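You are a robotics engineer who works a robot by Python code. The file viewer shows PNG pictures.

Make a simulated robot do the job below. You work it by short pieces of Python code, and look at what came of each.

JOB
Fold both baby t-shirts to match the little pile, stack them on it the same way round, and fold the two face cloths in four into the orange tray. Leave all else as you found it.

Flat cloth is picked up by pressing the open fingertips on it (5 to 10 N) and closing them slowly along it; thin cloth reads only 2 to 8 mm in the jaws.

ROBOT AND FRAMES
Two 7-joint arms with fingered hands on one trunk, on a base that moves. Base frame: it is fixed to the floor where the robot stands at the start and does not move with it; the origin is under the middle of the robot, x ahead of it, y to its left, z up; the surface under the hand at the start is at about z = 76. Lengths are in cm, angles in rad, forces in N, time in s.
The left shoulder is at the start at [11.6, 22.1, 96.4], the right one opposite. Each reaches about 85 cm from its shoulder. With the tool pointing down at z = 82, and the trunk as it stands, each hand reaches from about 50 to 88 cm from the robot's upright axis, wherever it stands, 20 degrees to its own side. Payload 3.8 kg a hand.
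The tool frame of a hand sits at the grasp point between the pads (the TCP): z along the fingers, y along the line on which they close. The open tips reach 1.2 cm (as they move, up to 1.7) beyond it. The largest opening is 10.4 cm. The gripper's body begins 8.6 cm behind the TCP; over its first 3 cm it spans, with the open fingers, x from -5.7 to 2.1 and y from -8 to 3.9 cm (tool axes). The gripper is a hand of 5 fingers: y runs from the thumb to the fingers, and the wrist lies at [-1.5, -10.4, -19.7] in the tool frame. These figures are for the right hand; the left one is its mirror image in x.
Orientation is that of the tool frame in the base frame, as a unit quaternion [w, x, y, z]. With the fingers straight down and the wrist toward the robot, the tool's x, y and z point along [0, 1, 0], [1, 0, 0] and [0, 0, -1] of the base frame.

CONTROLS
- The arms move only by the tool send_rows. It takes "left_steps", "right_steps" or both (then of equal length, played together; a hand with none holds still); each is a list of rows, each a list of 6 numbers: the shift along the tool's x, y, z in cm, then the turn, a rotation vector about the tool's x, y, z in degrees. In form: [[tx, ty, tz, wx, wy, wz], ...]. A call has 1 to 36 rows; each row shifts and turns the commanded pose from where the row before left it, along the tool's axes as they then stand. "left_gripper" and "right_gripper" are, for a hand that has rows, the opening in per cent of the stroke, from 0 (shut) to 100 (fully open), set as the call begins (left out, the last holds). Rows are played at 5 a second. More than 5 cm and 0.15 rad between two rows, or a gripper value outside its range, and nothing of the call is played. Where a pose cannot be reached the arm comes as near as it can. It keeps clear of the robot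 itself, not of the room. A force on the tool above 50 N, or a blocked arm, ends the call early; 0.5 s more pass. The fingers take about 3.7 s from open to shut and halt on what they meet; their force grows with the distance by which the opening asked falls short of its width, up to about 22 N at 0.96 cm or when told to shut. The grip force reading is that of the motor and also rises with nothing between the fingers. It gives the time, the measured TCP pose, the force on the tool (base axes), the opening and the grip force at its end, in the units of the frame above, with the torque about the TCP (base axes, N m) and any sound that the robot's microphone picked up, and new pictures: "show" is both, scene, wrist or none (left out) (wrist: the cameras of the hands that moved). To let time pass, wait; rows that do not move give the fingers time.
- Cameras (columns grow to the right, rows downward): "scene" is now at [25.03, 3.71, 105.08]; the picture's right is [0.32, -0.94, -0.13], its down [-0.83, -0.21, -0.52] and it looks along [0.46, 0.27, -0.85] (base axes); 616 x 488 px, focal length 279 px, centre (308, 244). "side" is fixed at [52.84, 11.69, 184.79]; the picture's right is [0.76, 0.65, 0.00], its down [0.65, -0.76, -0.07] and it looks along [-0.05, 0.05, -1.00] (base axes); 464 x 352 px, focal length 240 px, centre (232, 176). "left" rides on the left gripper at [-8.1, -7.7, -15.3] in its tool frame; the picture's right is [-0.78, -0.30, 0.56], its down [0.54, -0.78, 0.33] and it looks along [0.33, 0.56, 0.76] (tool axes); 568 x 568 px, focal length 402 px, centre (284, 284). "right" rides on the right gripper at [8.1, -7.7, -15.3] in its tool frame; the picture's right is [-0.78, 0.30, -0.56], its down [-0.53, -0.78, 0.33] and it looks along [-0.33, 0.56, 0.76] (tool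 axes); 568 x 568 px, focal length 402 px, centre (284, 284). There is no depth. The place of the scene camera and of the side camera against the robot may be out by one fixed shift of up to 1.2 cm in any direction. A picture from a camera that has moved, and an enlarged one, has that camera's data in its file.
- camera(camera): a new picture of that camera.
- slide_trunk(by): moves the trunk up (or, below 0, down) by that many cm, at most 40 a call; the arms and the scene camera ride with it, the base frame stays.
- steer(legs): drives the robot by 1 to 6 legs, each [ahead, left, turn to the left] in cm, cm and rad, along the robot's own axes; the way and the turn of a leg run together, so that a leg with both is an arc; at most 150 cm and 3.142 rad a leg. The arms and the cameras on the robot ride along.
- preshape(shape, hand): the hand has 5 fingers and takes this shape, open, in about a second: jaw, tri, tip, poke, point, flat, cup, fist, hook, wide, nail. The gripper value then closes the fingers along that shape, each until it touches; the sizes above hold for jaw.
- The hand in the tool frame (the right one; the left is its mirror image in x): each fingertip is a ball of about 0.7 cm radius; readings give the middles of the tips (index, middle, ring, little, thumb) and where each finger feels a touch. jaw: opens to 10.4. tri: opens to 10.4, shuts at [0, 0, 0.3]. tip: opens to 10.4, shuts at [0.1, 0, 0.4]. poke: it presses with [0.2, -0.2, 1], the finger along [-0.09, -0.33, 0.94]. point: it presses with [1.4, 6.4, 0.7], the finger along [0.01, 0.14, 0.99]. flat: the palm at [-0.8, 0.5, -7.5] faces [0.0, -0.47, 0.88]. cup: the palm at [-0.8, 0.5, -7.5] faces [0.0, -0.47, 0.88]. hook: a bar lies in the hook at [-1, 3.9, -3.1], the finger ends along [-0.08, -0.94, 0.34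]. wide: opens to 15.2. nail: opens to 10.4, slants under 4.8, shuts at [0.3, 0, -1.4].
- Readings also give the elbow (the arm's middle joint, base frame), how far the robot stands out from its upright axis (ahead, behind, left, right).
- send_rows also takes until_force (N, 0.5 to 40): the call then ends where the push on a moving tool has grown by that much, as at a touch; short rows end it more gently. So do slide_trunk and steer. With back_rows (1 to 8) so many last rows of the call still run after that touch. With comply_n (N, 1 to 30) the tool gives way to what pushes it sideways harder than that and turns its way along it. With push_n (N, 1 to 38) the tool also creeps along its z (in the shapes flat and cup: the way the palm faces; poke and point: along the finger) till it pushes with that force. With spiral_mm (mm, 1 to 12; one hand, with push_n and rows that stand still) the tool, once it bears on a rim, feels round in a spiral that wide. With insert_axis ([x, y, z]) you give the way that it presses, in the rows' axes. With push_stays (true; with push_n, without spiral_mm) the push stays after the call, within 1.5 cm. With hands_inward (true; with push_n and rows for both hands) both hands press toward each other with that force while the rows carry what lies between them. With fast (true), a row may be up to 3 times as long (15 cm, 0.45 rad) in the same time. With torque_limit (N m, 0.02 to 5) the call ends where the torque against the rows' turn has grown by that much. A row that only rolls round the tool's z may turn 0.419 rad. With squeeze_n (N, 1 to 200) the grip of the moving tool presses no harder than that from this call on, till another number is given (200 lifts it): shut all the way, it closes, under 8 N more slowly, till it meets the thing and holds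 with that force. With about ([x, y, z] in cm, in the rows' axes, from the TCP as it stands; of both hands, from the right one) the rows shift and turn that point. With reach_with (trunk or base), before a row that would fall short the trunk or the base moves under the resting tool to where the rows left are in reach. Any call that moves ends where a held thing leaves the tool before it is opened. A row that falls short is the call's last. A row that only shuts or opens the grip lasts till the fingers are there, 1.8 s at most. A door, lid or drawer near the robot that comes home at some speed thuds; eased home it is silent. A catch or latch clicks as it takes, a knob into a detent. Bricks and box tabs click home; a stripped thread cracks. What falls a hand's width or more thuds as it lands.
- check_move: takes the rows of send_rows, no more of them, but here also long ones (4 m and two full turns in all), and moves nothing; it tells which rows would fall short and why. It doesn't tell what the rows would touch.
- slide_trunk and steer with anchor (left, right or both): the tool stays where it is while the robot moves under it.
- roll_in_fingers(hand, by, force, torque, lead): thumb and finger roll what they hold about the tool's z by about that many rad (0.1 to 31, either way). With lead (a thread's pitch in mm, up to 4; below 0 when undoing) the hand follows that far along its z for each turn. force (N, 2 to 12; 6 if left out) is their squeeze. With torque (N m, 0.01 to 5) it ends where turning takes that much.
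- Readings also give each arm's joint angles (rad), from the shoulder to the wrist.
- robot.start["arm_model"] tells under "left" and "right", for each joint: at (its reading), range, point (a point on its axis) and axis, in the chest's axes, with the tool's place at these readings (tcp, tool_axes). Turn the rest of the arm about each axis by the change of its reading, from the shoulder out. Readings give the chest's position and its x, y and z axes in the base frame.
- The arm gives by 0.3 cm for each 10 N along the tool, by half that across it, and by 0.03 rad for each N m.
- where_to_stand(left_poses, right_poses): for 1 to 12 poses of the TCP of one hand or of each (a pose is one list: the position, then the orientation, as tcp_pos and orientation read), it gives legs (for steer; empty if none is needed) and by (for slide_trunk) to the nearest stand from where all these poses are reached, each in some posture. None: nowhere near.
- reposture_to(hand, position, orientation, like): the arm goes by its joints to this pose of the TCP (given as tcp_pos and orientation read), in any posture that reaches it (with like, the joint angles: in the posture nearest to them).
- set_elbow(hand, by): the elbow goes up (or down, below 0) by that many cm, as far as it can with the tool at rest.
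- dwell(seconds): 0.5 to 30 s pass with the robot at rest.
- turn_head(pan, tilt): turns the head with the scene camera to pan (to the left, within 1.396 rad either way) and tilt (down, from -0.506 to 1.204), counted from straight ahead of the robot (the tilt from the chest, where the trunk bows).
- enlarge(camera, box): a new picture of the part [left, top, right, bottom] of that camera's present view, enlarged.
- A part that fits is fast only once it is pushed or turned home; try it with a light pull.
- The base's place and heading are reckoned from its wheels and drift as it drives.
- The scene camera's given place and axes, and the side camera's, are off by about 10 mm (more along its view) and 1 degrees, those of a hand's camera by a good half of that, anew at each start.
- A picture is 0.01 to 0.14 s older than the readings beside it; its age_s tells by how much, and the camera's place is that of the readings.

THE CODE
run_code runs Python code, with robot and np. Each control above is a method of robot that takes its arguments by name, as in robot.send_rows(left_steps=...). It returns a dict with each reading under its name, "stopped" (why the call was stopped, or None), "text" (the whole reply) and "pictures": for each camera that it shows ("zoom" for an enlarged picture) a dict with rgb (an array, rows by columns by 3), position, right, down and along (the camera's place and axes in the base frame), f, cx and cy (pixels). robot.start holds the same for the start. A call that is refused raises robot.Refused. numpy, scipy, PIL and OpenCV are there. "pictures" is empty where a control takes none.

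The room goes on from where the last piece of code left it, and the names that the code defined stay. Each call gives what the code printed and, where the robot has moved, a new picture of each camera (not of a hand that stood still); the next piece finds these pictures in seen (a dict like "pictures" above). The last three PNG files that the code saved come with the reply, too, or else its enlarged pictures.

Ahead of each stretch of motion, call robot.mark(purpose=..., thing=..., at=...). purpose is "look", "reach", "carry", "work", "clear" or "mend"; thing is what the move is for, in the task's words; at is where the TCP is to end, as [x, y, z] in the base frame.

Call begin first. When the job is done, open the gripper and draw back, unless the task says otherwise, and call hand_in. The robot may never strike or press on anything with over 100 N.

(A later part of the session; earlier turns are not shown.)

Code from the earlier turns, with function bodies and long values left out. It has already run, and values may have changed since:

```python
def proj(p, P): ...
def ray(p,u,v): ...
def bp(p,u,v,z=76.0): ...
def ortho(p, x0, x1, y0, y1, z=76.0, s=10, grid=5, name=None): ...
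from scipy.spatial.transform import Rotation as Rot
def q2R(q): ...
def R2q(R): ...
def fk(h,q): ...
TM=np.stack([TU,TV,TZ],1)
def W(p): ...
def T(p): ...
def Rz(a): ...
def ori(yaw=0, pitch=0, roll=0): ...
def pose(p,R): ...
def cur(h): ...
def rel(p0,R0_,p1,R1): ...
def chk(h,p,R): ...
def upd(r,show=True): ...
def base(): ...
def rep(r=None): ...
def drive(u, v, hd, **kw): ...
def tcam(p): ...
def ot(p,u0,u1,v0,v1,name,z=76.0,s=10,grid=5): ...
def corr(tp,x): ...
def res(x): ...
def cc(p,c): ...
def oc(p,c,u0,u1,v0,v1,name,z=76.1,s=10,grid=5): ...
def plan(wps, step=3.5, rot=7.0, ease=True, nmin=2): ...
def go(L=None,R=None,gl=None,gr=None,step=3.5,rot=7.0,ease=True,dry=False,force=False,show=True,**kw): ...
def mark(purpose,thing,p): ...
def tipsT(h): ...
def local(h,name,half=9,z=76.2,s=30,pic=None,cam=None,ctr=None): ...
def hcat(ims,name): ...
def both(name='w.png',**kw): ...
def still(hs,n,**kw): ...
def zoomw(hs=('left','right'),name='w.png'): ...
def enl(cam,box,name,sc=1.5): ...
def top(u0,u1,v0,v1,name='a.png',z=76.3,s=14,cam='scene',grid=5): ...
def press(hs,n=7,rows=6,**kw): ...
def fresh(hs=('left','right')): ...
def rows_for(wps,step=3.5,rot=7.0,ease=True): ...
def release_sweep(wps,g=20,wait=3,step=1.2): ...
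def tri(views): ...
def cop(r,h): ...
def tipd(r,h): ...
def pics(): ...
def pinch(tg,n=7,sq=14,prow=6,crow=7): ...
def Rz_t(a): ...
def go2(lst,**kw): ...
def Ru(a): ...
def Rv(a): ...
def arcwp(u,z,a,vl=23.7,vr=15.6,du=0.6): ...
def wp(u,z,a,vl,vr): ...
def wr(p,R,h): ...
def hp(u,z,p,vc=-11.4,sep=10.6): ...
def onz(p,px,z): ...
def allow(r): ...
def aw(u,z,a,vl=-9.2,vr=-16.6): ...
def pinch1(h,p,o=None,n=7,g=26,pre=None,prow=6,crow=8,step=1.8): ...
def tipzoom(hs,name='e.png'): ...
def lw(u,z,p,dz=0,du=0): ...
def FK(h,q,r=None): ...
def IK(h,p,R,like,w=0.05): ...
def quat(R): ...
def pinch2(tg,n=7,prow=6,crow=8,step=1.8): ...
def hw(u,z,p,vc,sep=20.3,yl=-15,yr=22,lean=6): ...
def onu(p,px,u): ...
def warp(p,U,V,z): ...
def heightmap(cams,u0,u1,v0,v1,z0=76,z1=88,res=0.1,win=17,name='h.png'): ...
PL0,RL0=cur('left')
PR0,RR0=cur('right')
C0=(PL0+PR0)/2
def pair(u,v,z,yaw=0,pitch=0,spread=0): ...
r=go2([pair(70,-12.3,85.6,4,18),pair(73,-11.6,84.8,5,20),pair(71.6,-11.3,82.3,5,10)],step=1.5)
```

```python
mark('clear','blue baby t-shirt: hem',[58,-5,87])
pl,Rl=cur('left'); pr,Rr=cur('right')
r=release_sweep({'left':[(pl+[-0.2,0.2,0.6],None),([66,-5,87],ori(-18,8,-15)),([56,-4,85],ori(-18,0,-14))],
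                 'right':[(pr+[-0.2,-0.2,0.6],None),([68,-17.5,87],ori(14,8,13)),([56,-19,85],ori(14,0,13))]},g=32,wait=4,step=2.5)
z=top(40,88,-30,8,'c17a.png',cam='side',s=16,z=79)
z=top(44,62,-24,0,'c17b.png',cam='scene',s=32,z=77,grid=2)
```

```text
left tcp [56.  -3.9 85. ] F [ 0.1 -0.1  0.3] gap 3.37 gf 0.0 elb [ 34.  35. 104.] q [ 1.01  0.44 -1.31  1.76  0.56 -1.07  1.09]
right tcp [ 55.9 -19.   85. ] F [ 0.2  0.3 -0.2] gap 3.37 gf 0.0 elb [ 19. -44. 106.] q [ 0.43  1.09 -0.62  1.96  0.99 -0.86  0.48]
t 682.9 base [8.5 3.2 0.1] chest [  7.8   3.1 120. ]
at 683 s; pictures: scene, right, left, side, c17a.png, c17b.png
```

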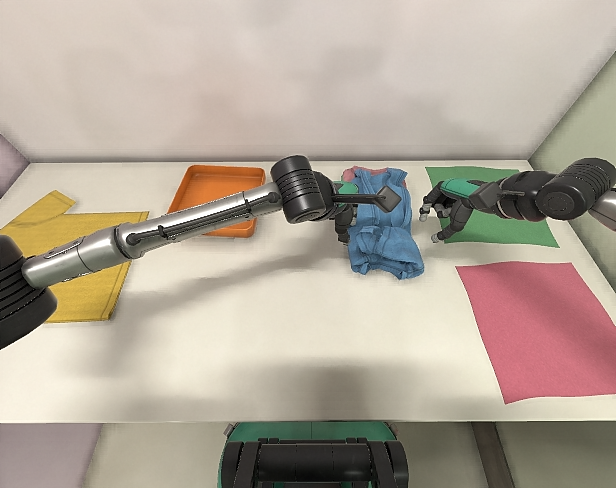

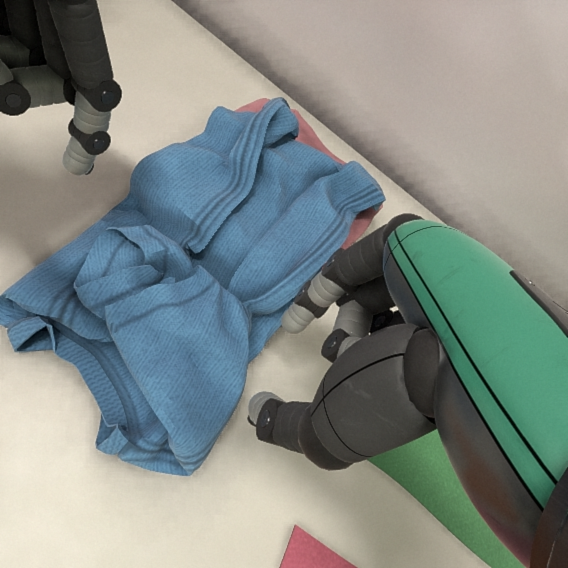

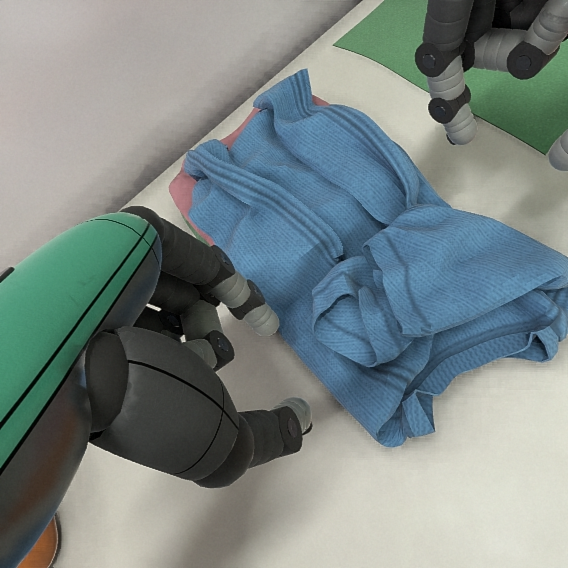

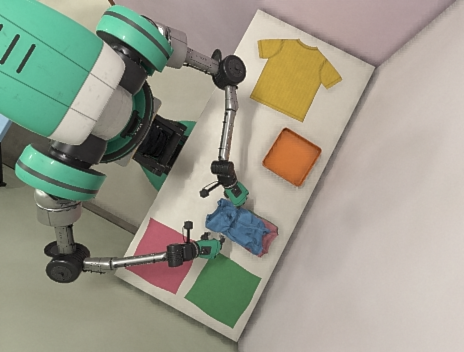

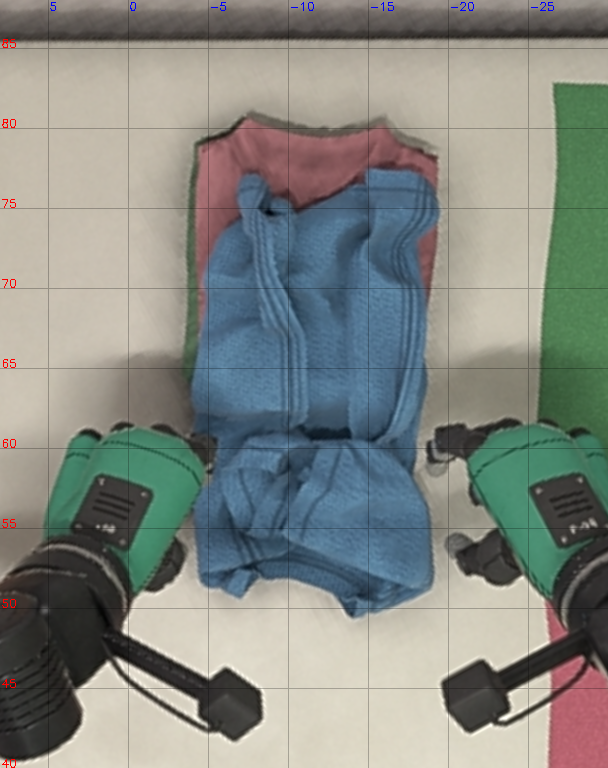

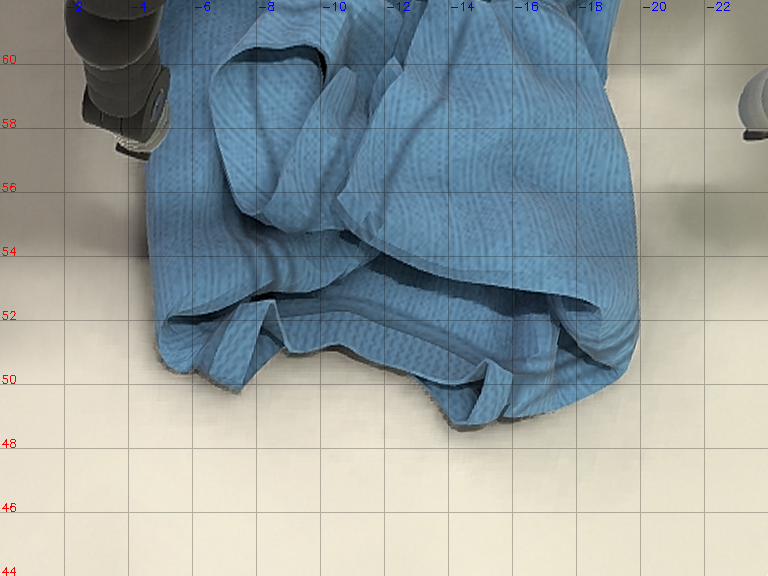

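```python
mark('reach','blue baby t-shirt: shoulders',[53,-6,78])
r=go2([(([53.8,-5.2,81.5],ori(-13,3,-14)),([53.2,-18.6,81.5],ori(10,3,13))),
       (([53.1,-5.7,79.2],ori(-11,3,-14)),([52.5,-18.2,79.2],ori(8,3,13)))],step=1.8,gl=30,gr=30)
print(allow(r))
fresh()
a=local('left','c18a.png',half=7,z=77,s=32); b=local('right','c18b.png',half=7,z=77,s=32); hcat([a,b],'c18.png')
```

```text
left tcp [53.1 -5.8 79.2] F [ 0.3 -0.4  1. ] gap 3.02 gf 0.0 elb [ 32.  33. 100.] q [ 0.87  0.38 -1.38  1.74  0.26 -1.08  1.33]
right tcp [ 52.5 -18.3  79.2] F [-0.   0.3 -0.3] gap 3.38 gf 0.0 elb [ 16. -44. 105.] q [ 0.2   1.09 -0.61  2.02  0.66 -0.7   0.75]
t 685.2 base [8.5 3.2 0.1] chest [  7.9   3.1 120. ]
['left : [0.873, -1.92]', 'right : [2.443, -0.349]']
at 685 s; pictures: scene, right, left, side, c18a.png, c18b.png, c18.png
```

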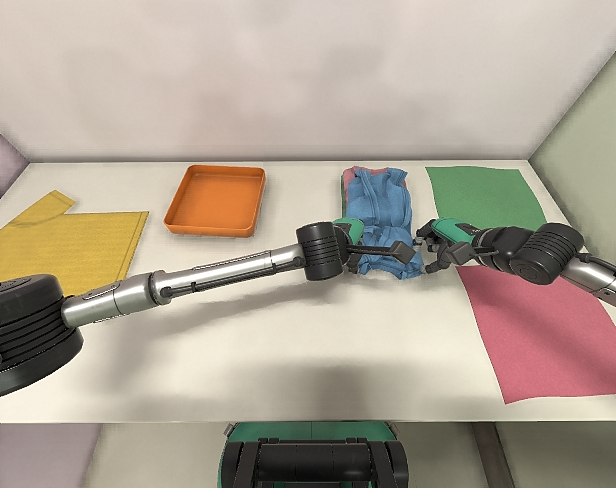

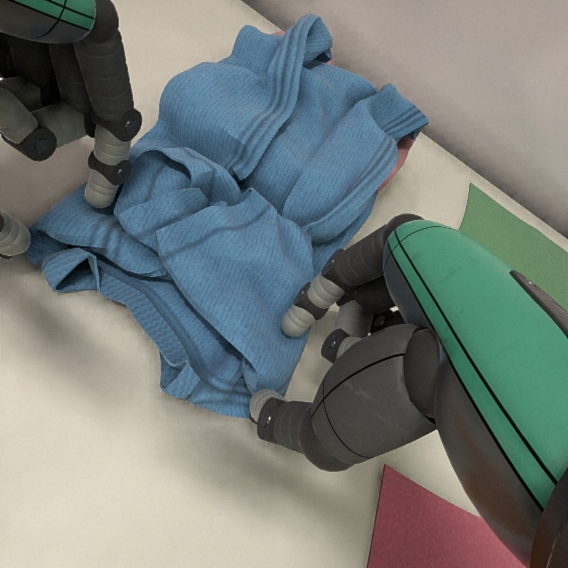

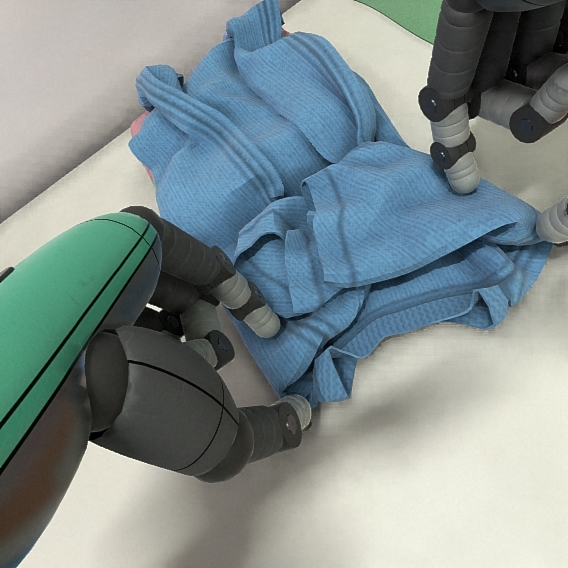

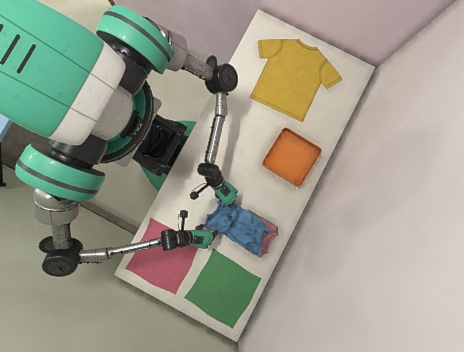

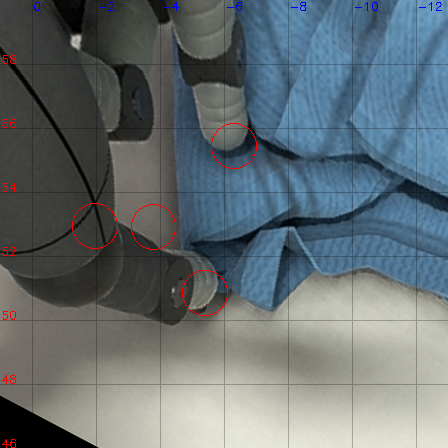

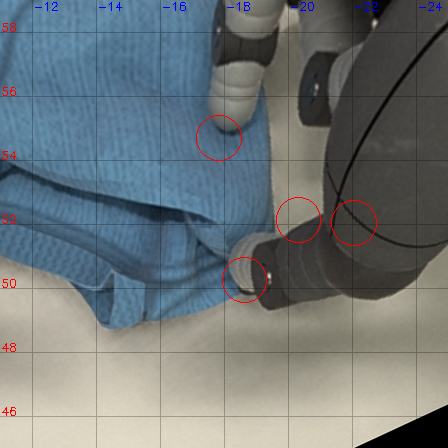

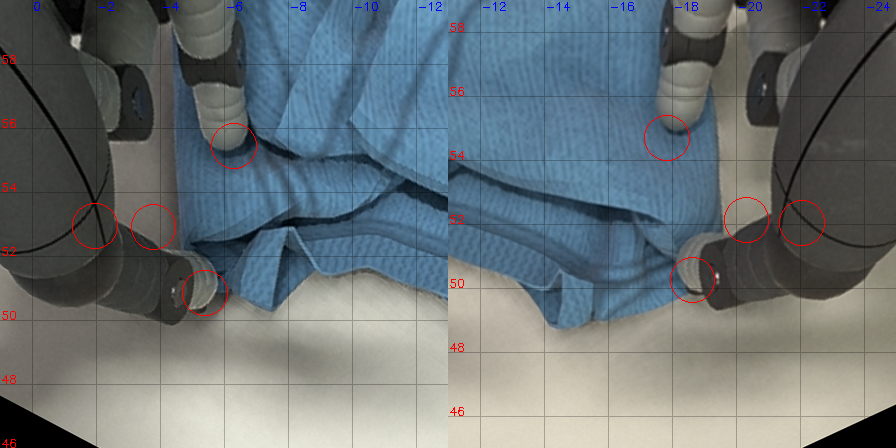

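```python
r=pinch2({'left':[([53.6,-5.7,78.4],None)],'right':[([52.9,-17.9,78.4],None)]},n=7,prow=5,crow=9)
fresh()
a=local('left','c19a.png',half=7,z=77,s=32); b=local('right','c19b.png',half=7,z=77,s=32); hcat([a,b],'c19.png')
```

```text
['left : [0.873, -1.745]', 'right : [1.745, -0.349]']
left pressed [53.6 -5.9 77.5] [1.9, -2.2, 6.4] 3.06
right pressed [ 52.9 -17.5  77.3] [-0.4, -0.9, 7.6] 2.3
left shut d [1.39 6.37] gap 0.0 gf 21.8 [53.7 -6.1 77.6] 691.3
right shut d [1.57 6.1 ] gap 1.01 gf 21.7 [ 53.  -17.4  77.2] 691.3
at 692 s; pictures: scene, right, left, side, c19a.png, c19b.png, c19.png
```

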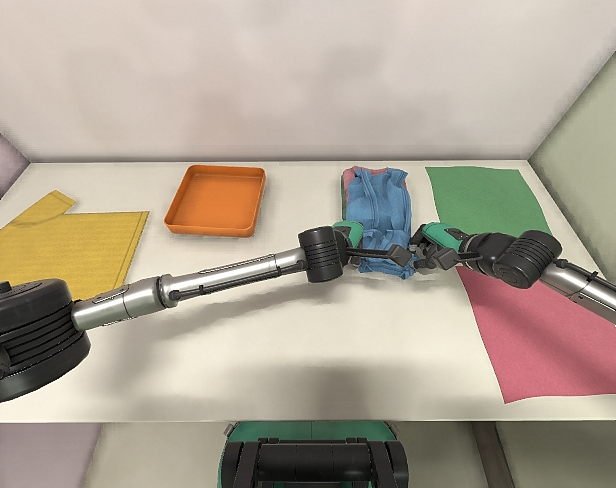

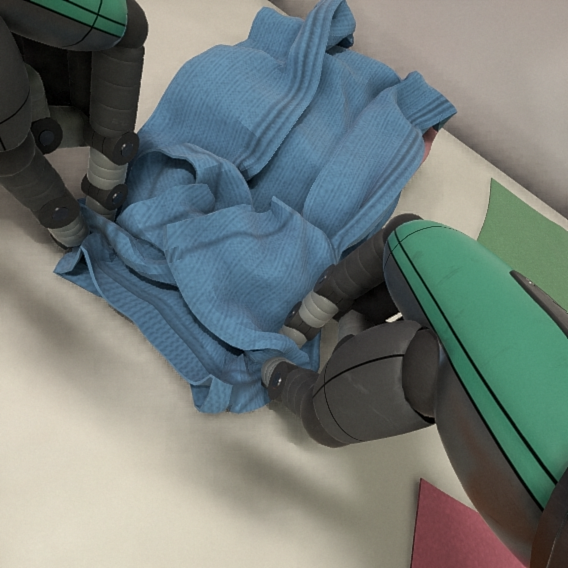

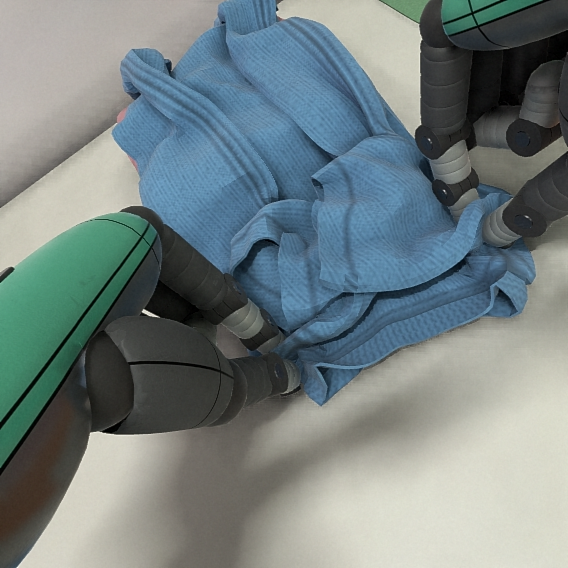

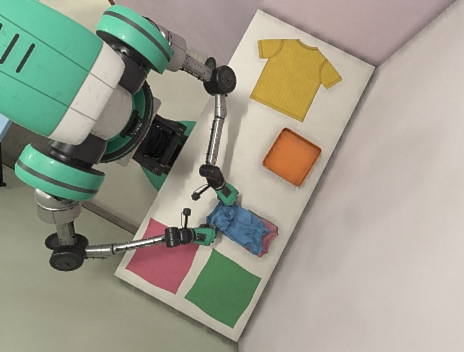

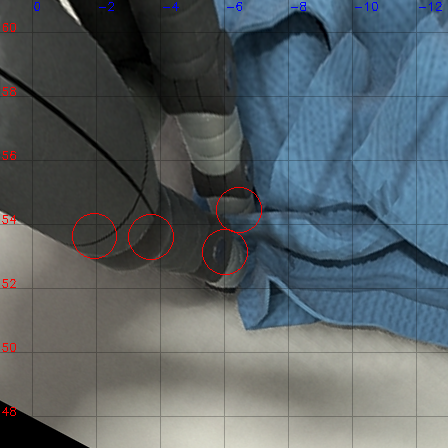

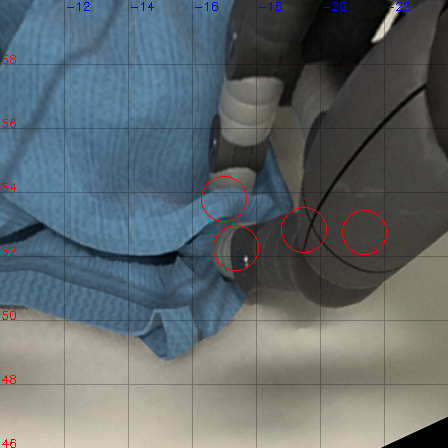

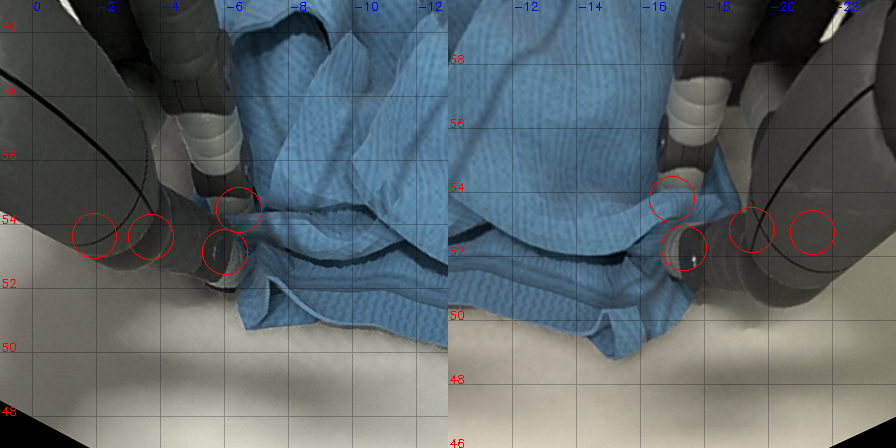

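```python
mark('work','blue baby t-shirt: half fold on the pile',[76.5,-6,84])
def hp(u,z,p,vl=-5.9,vr=-17.6,du=0.3,yl=-11,yr=8,ll=-14,lr=13): return ([u+du,vl,z],ori(yl,p,ll)),([u-du,vr,z],ori(yr,p,lr))
r=go2([hp(52.3,80,4,-6.0,-17.5),hp(49.3,83.5,6)],step=1.3)
print(tipd(r,'left'),tipd(r,'right'))
z=top(40,88,-30,8,'c20a.png',cam='side',s=16,z=80.5)
```

```text
left tcp [49.6 -5.8 83.1] F [-0.1 -0.3  0.4] gap 0.0 gf 21.9 elb [ 31.  35. 100.] q [ 0.85  0.42 -1.38  1.94  0.18 -1.22  1.38]
right tcp [ 49.  -17.6  83.1] F [-0.1  0.6 -0.9] gap 0.95 gf 22.2 elb [ 14. -46. 109.] q [ 0.02  1.24 -0.48  2.24  0.51 -0.7   0.97]
t 693.9 base [8.5 3.2 0.1] chest [  7.9   3.1 120.1]
[1.49 6.37] [1.57 6.1 ]
at 694 s; pictures: scene, right, left, side, c20a.png
```

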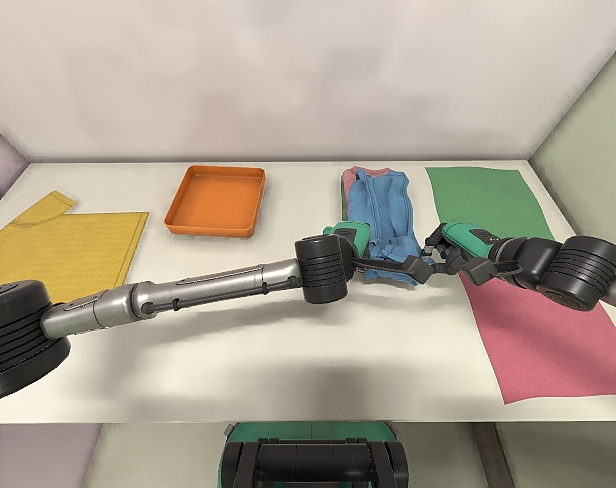

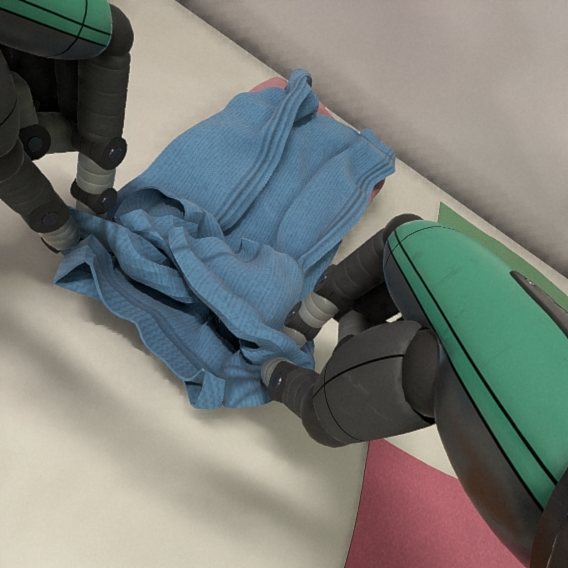

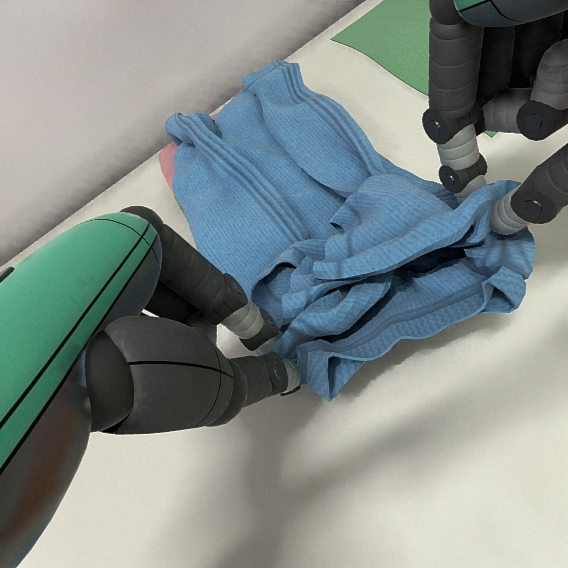

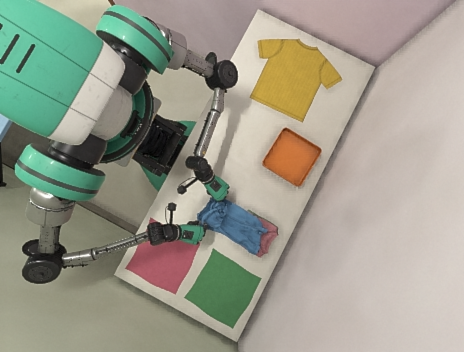

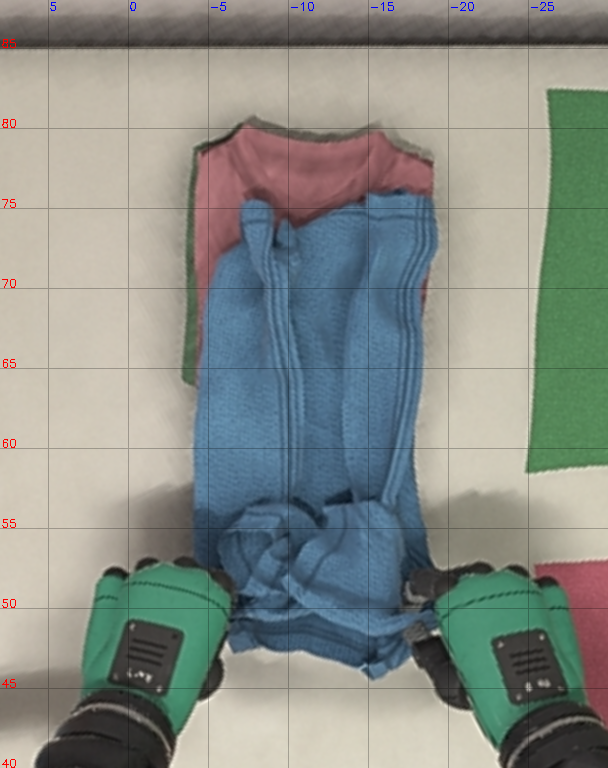

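```python
r=go2([hp(51.5,88.5,6),hp(57,93,4),hp(63.5,94,4),hp(70,91.8,6),hp(74,88,8)],step=2.0)
print(tipd(r,'left'),tipd(r,'right'))
z=top(52,88,-28,4,'c21a.png',cam='side',s=20,z=81)
z=top(52,88,-28,4,'c21b.png',cam='scene',s=20,z=81)
```

```text
left tcp [74.3 -6.1 88. ] F [-0.2 -0.5  0.3] gap 0.0 gf 21.7 elb [ 38.  24. 107.] q [ 1.16  0.07 -1.16  0.98  0.61 -0.81  0.82]
right tcp [ 73.8 -17.6  88. ] F [-0.2  0.6 -0.3] gap 0.94 gf 21.9 elb [ 30. -35. 103.] q [ 0.83  0.62 -0.65  1.34  0.9  -0.88  0.26]
t 698.9 base [8.5 3.2 0.1] chest [  7.8   3.1 120. ]
[1.49 6.37] [1.57 6.1 ]
at 699 s; pictures: scene, right, left, side, c21a.png, c21b.png
```

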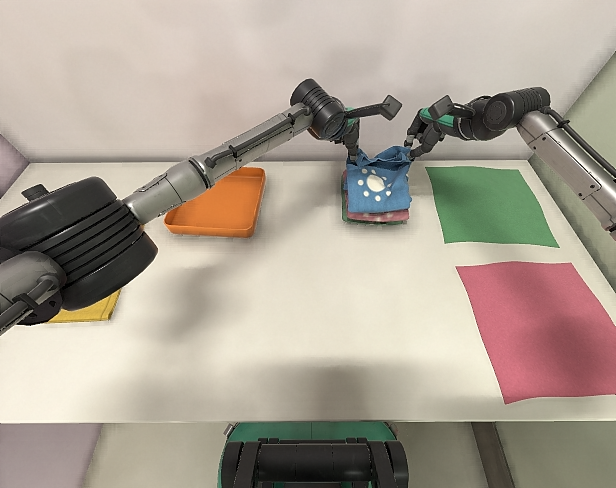

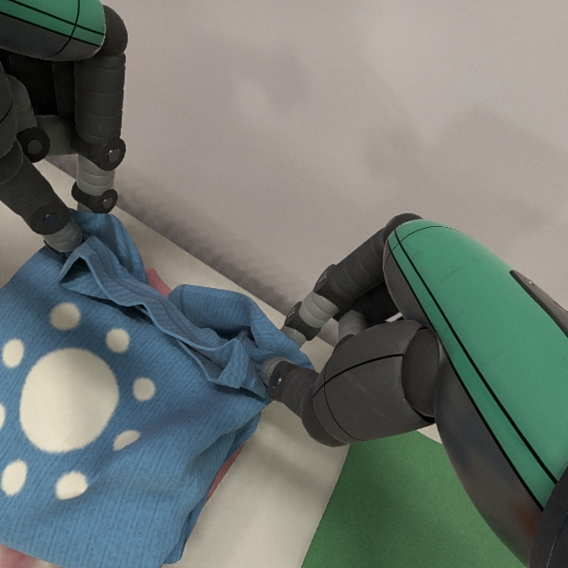

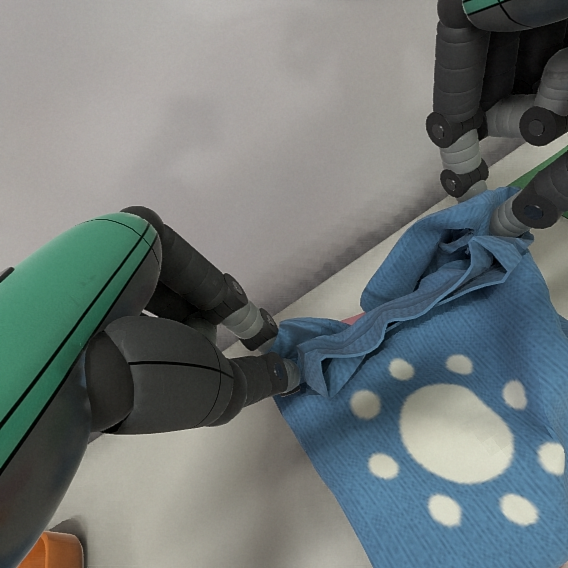

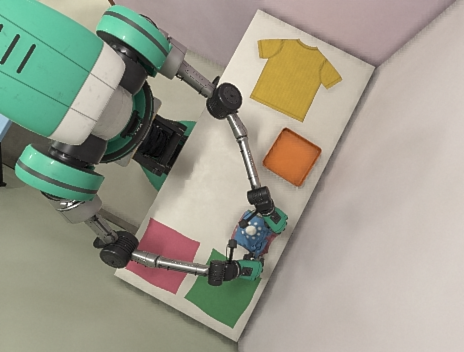

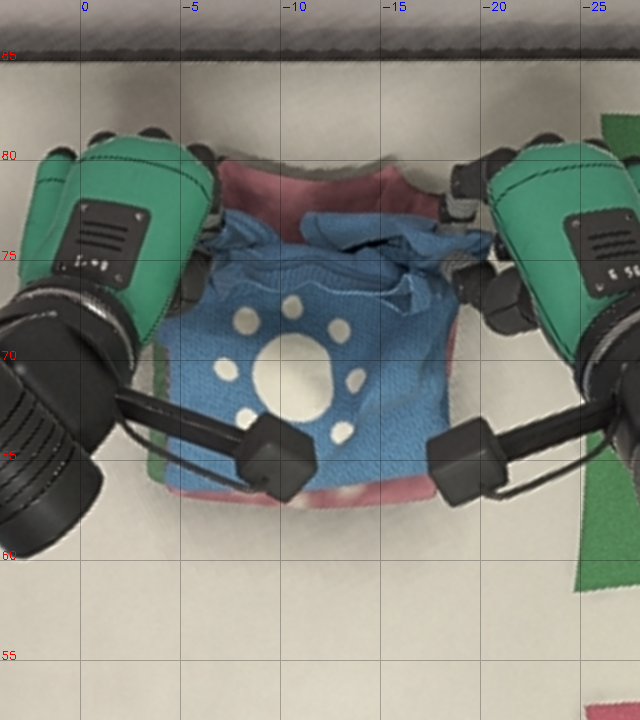

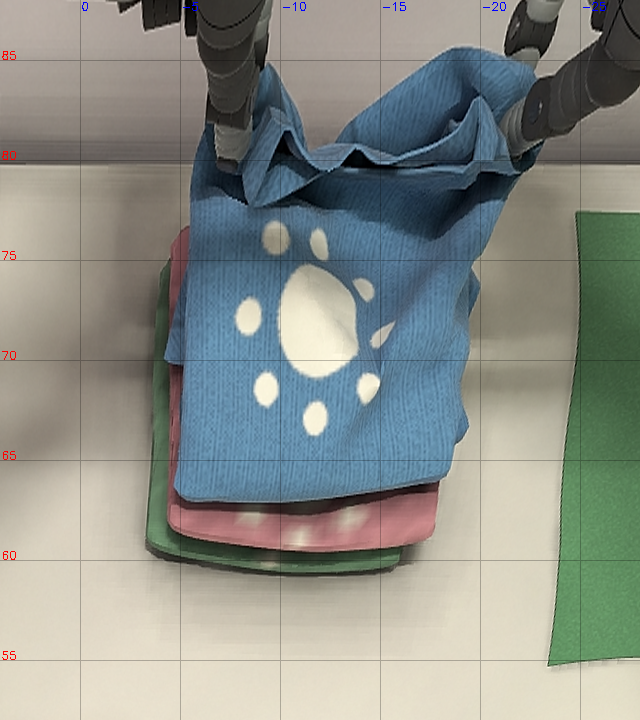

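```python
r=go2([hp(74.8,85.6,12,-6.0,-17.5),hp(75.0,83.5,16,-6.0,-17.5)],step=1.2)
print(tipd(r,'left'),tipd(r,'right'))
z=top(56,86,-26,2,'c22a.png',cam='side',s=24,z=82)
z=top(56,86,-26,2,'c22b.png',cam='scene',s=24,z=82)
```

```text
left tcp [75.2 -5.9 83.5] F [ 0.  -0.4  1.4] gap 0.0 gf 21.9 elb [ 37.  24. 105.] q [ 1.08  0.06 -1.21  0.91  0.4  -0.59  0.95]
right tcp [ 74.7 -17.6  83.6] F [-0.5  0.4  0.1] gap 0.9 gf 22.0 elb [ 29. -34. 101.] q [ 0.73  0.59 -0.64  1.28  0.85 -0.64  0.21]
t 701.3 base [8.5 3.2 0.1] chest [  7.8   3.1 120.1]
[1.49 6.37] [1.52 6.17]
at 702 s; pictures: scene, right, left, side, c22a.png, c22b.png
```

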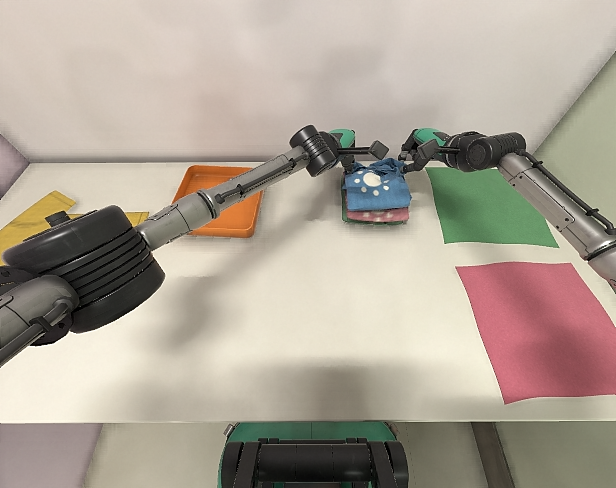

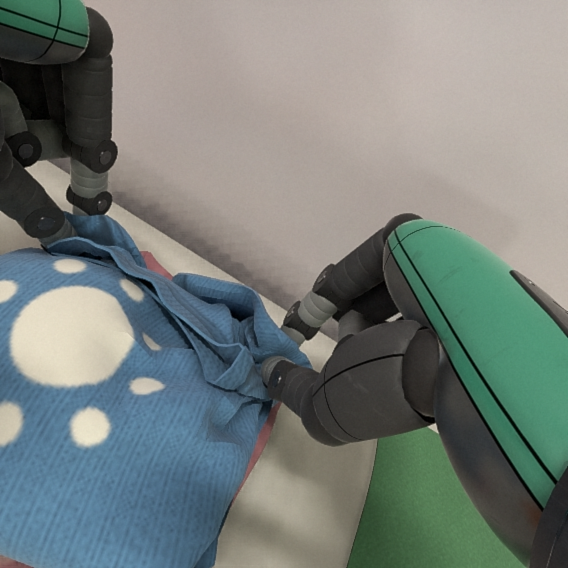

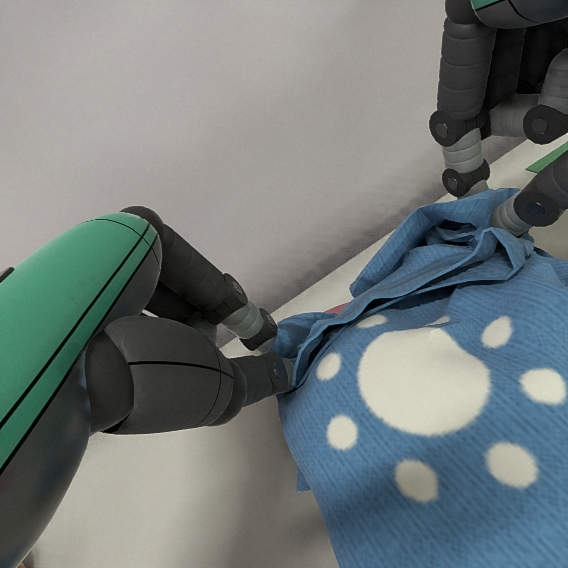

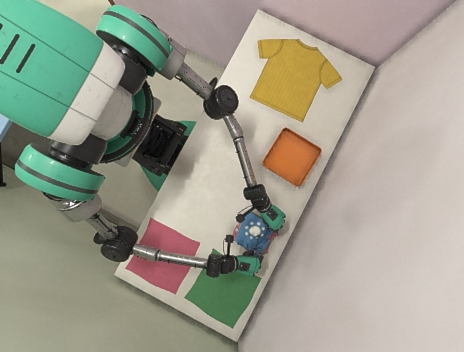

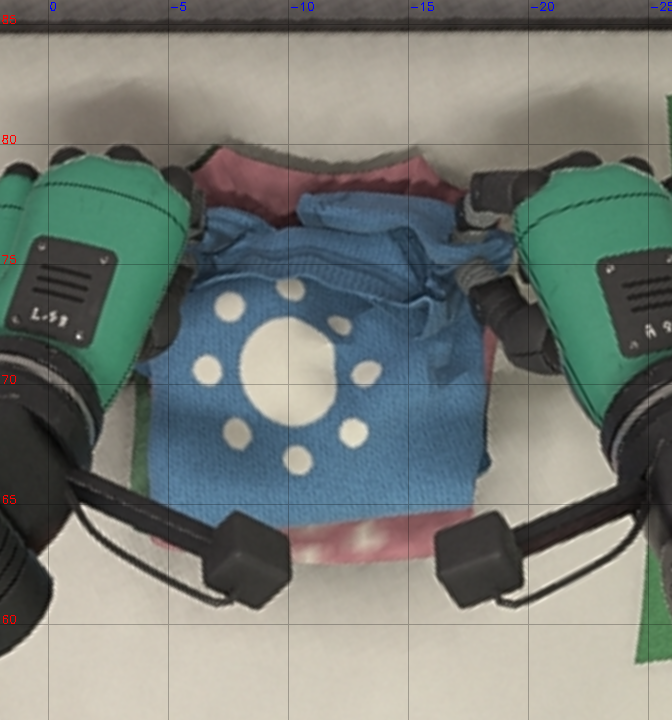

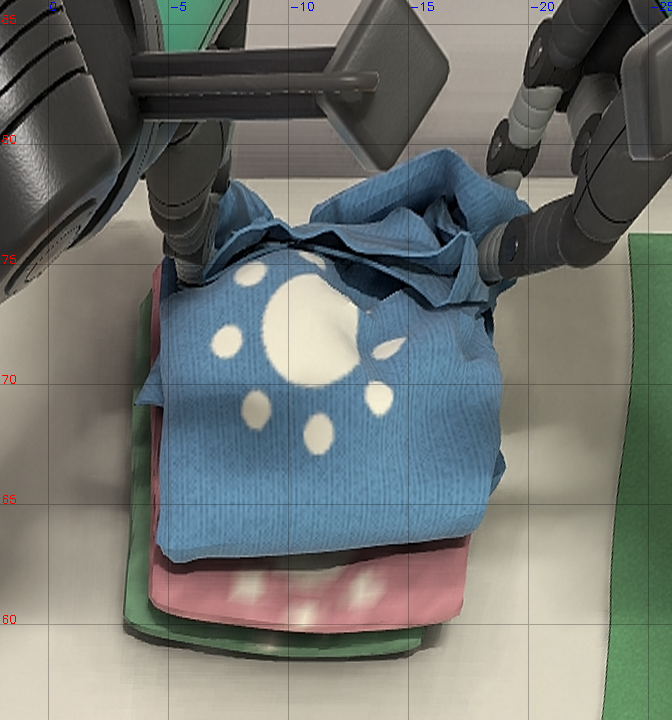

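```python
mark('work','blue baby t-shirt: smooth the collar',[81,-7,84])
r=release_sweep({'left':[([76.2,-6.2,84.0],ori(-11,22,-14)),([78.5,-6.9,83.8],ori(-11,26,-14)),([81.3,-7.0,83.7],ori(-11,29,-14))],
                 'right':[([75.8,-17.0,84.0],ori(8,22,13)),([78.3,-16.3,83.8],ori(8,26,13)),([81.3,-16.3,83.7],ori(8,29,13))]},g=22,wait=4,step=0.9)
print(r['stopped'])
z=top(56,86,-26,2,'c23a.png',cam='side',s=24,z=82)
z=top(56,86,-26,2,'c23b.png',cam='scene',s=24,z=82)
```

```text
left hand would fall short: row 14 (row 14: the arm is stretched; short by 0.3 cm and 0.0 rad; the last pose is in reach with the trunk moved by -10.0 cm; with reach_with the robot looks for a place from which the rows are in reach)
left fingertips at the last pose, as now bent (base frame): [[81.9, 10.7, 83.7], [78.0, 13.1, 88.4], [77.6, 14.8, 88.5], [77.4, 16.1, 88.6], [80.6, 10.8, 83.0]]
right fingertips at the last pose, as now bent (base frame): [[83.6, 2.4, 83.9], [81.0, -1.1, 88.4], [81.2, -3.0, 88.6], [81.5, -4.2, 88.6], [82.3, 1.9, 83.3]]
Traceback (most recent call last):
  File "code194", line 4, in <module>
    print(r['stopped'])
          ~^^^^^^^^^^^
TypeError: 'NoneType' object is not subscriptable
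at 702 s; pictures: scene, side
```

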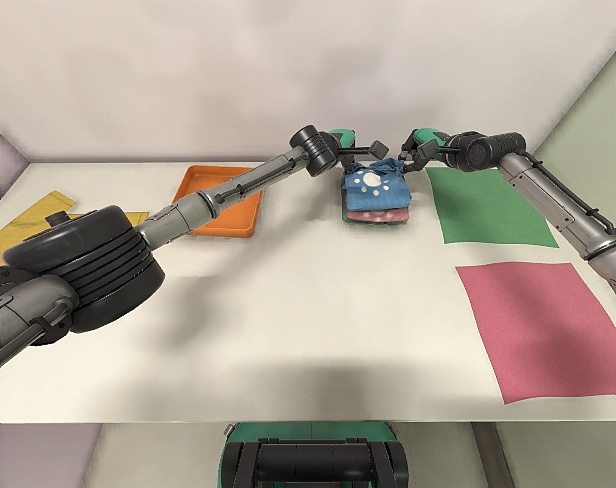

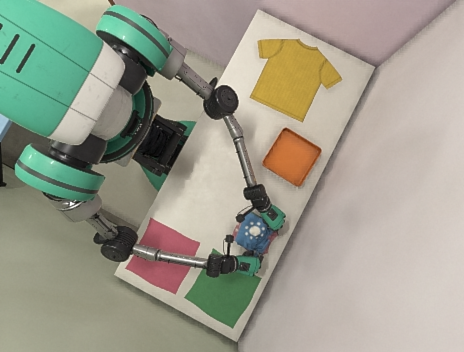

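```python
r=release_sweep({'left':[([76.2,-6.2,84.0],ori(-11,22,-14)),([78.5,-6.8,83.8],ori(-13,26,-15)),([80.6,-6.9,83.8],ori(-15,29,-16))],
                 'right':[([75.8,-17.0,84.0],ori(8,22,13)),([78.3,-16.3,83.8],ori(8,26,13)),([80.8,-16.3,83.7],ori(8,29,13))]},g=22,wait=4,step=0.9)
if r:
    print(r['stopped'])
    z=top(56,86,-26,2,'c24a.png',cam='side',s=24,z=82)
    z=top(56,86,-26,2,'c24b.png',cam='scene',s=24,z=82)
```

```text
left tcp [80.6 -6.9 83.8] F [-0.2 -0.4  0.8] gap 1.06 gf 0.2 elb [ 37.  17. 108.] q [ 1.2  -0.17 -1.44  0.33  0.45 -0.04  1.05]
right tcp [ 80.8 -16.3  83.7] F [-0.8  0.5 -0.4] gap 2.23 gf 0.0 elb [ 32. -30. 101.] q [ 0.84  0.47 -0.73  0.98  1.07 -0.28 -0.09]
t 705.6 base [8.5 3.2 0.1] chest [  7.8   3.1 120.1]
None
at 706 s; pictures: scene, right, left, side, c24a.png, c24b.png
```

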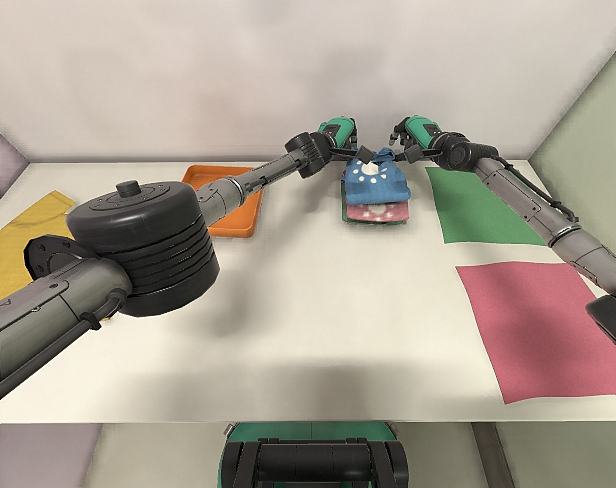

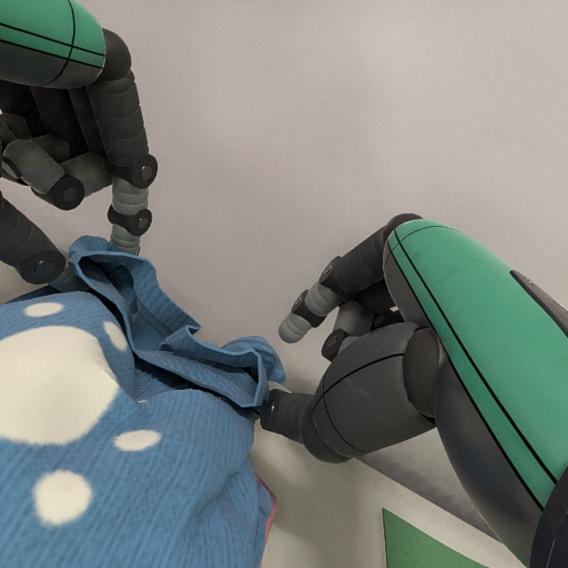

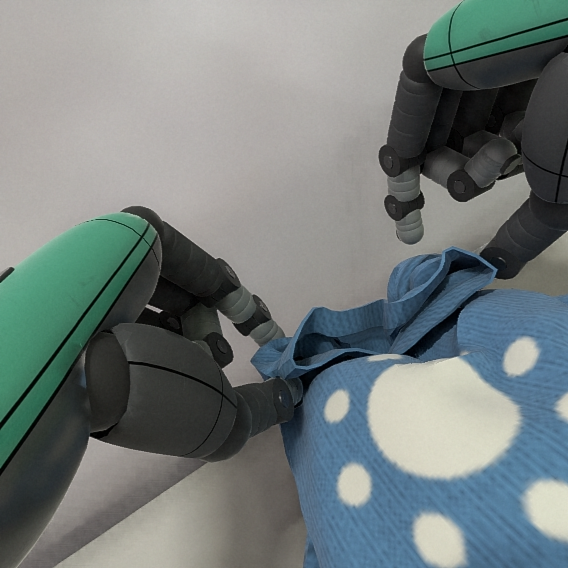

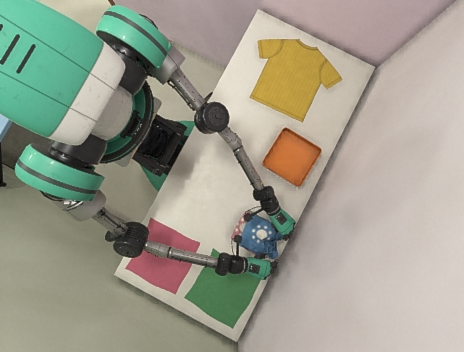

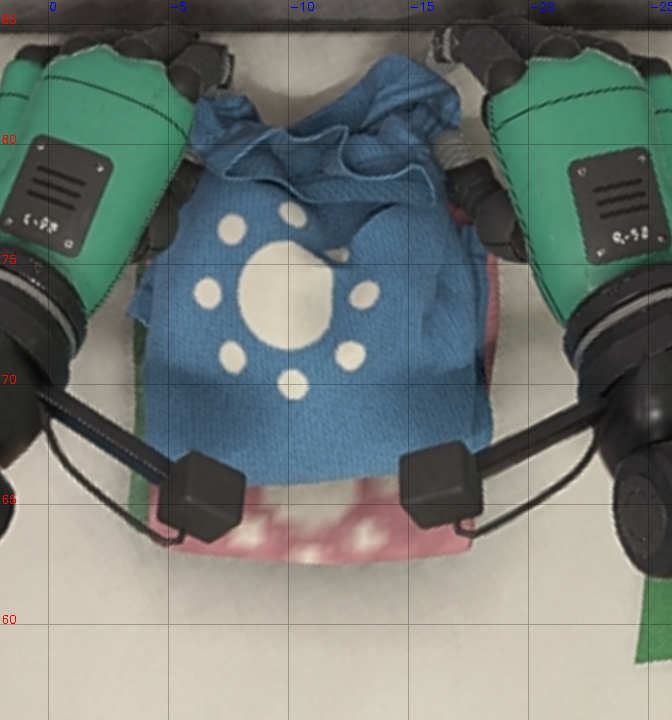

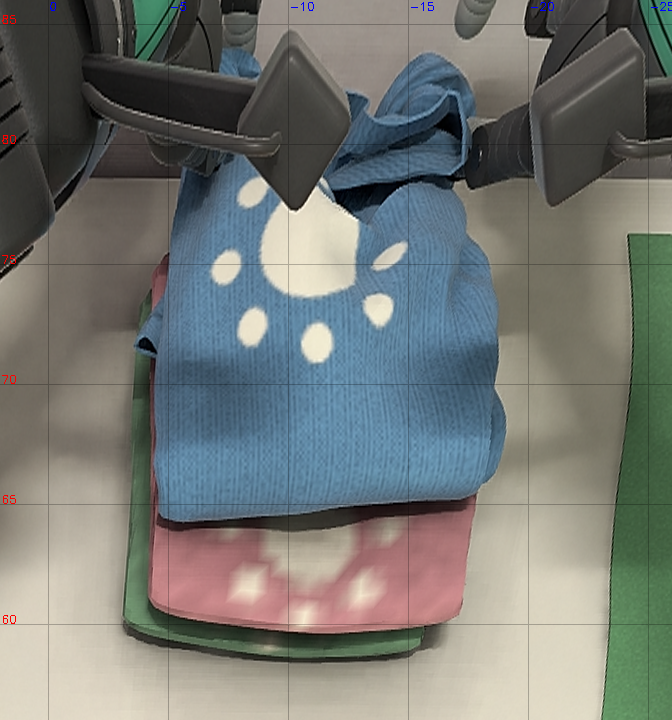

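```python
mark('clear','blue baby t-shirt',[64,-1,91])
r=go2([(([80.2,-4.8,85.2],ori(-15,29,-16)),([80.6,-18.5,85.0],ori(8,29,13))),
       (([75,-2.5,90],ori(-15,20,-16)),([75,-21,90],ori(10,20,13))),
       (([64,-1.5,90],ori(-15,6,-15)),([64,-22,90],ori(12,6,14)))],step=2.2,gl=30,gr=30)
z=top(56,86,-26,2,'c25a.png',cam='side',s=24,z=82)
z=top(56,86,-26,2,'c25b.png',cam='scene',s=24,z=82)
```

```text
left tcp [64.  -1.5 90. ] F [ 0.2 -0.1  0.5] gap 2.7 gf 0.1 elb [ 35.  35. 105.] q [ 1.05  0.44 -1.17  1.63  0.63 -1.    0.95]
right tcp [ 64.  -22.1  90.1] F [ 0.   0.2 -0.4] gap 3.11 gf 0.1 elb [ 23. -43. 107.] q [ 0.67  1.04 -0.68  1.74  1.16 -0.83  0.32]
t 709.1 base [8.5 3.2 0.1] chest [  7.8   3.1 120.1]
at 709 s; pictures: scene, right, left, side, c25a.png, c25b.png
```

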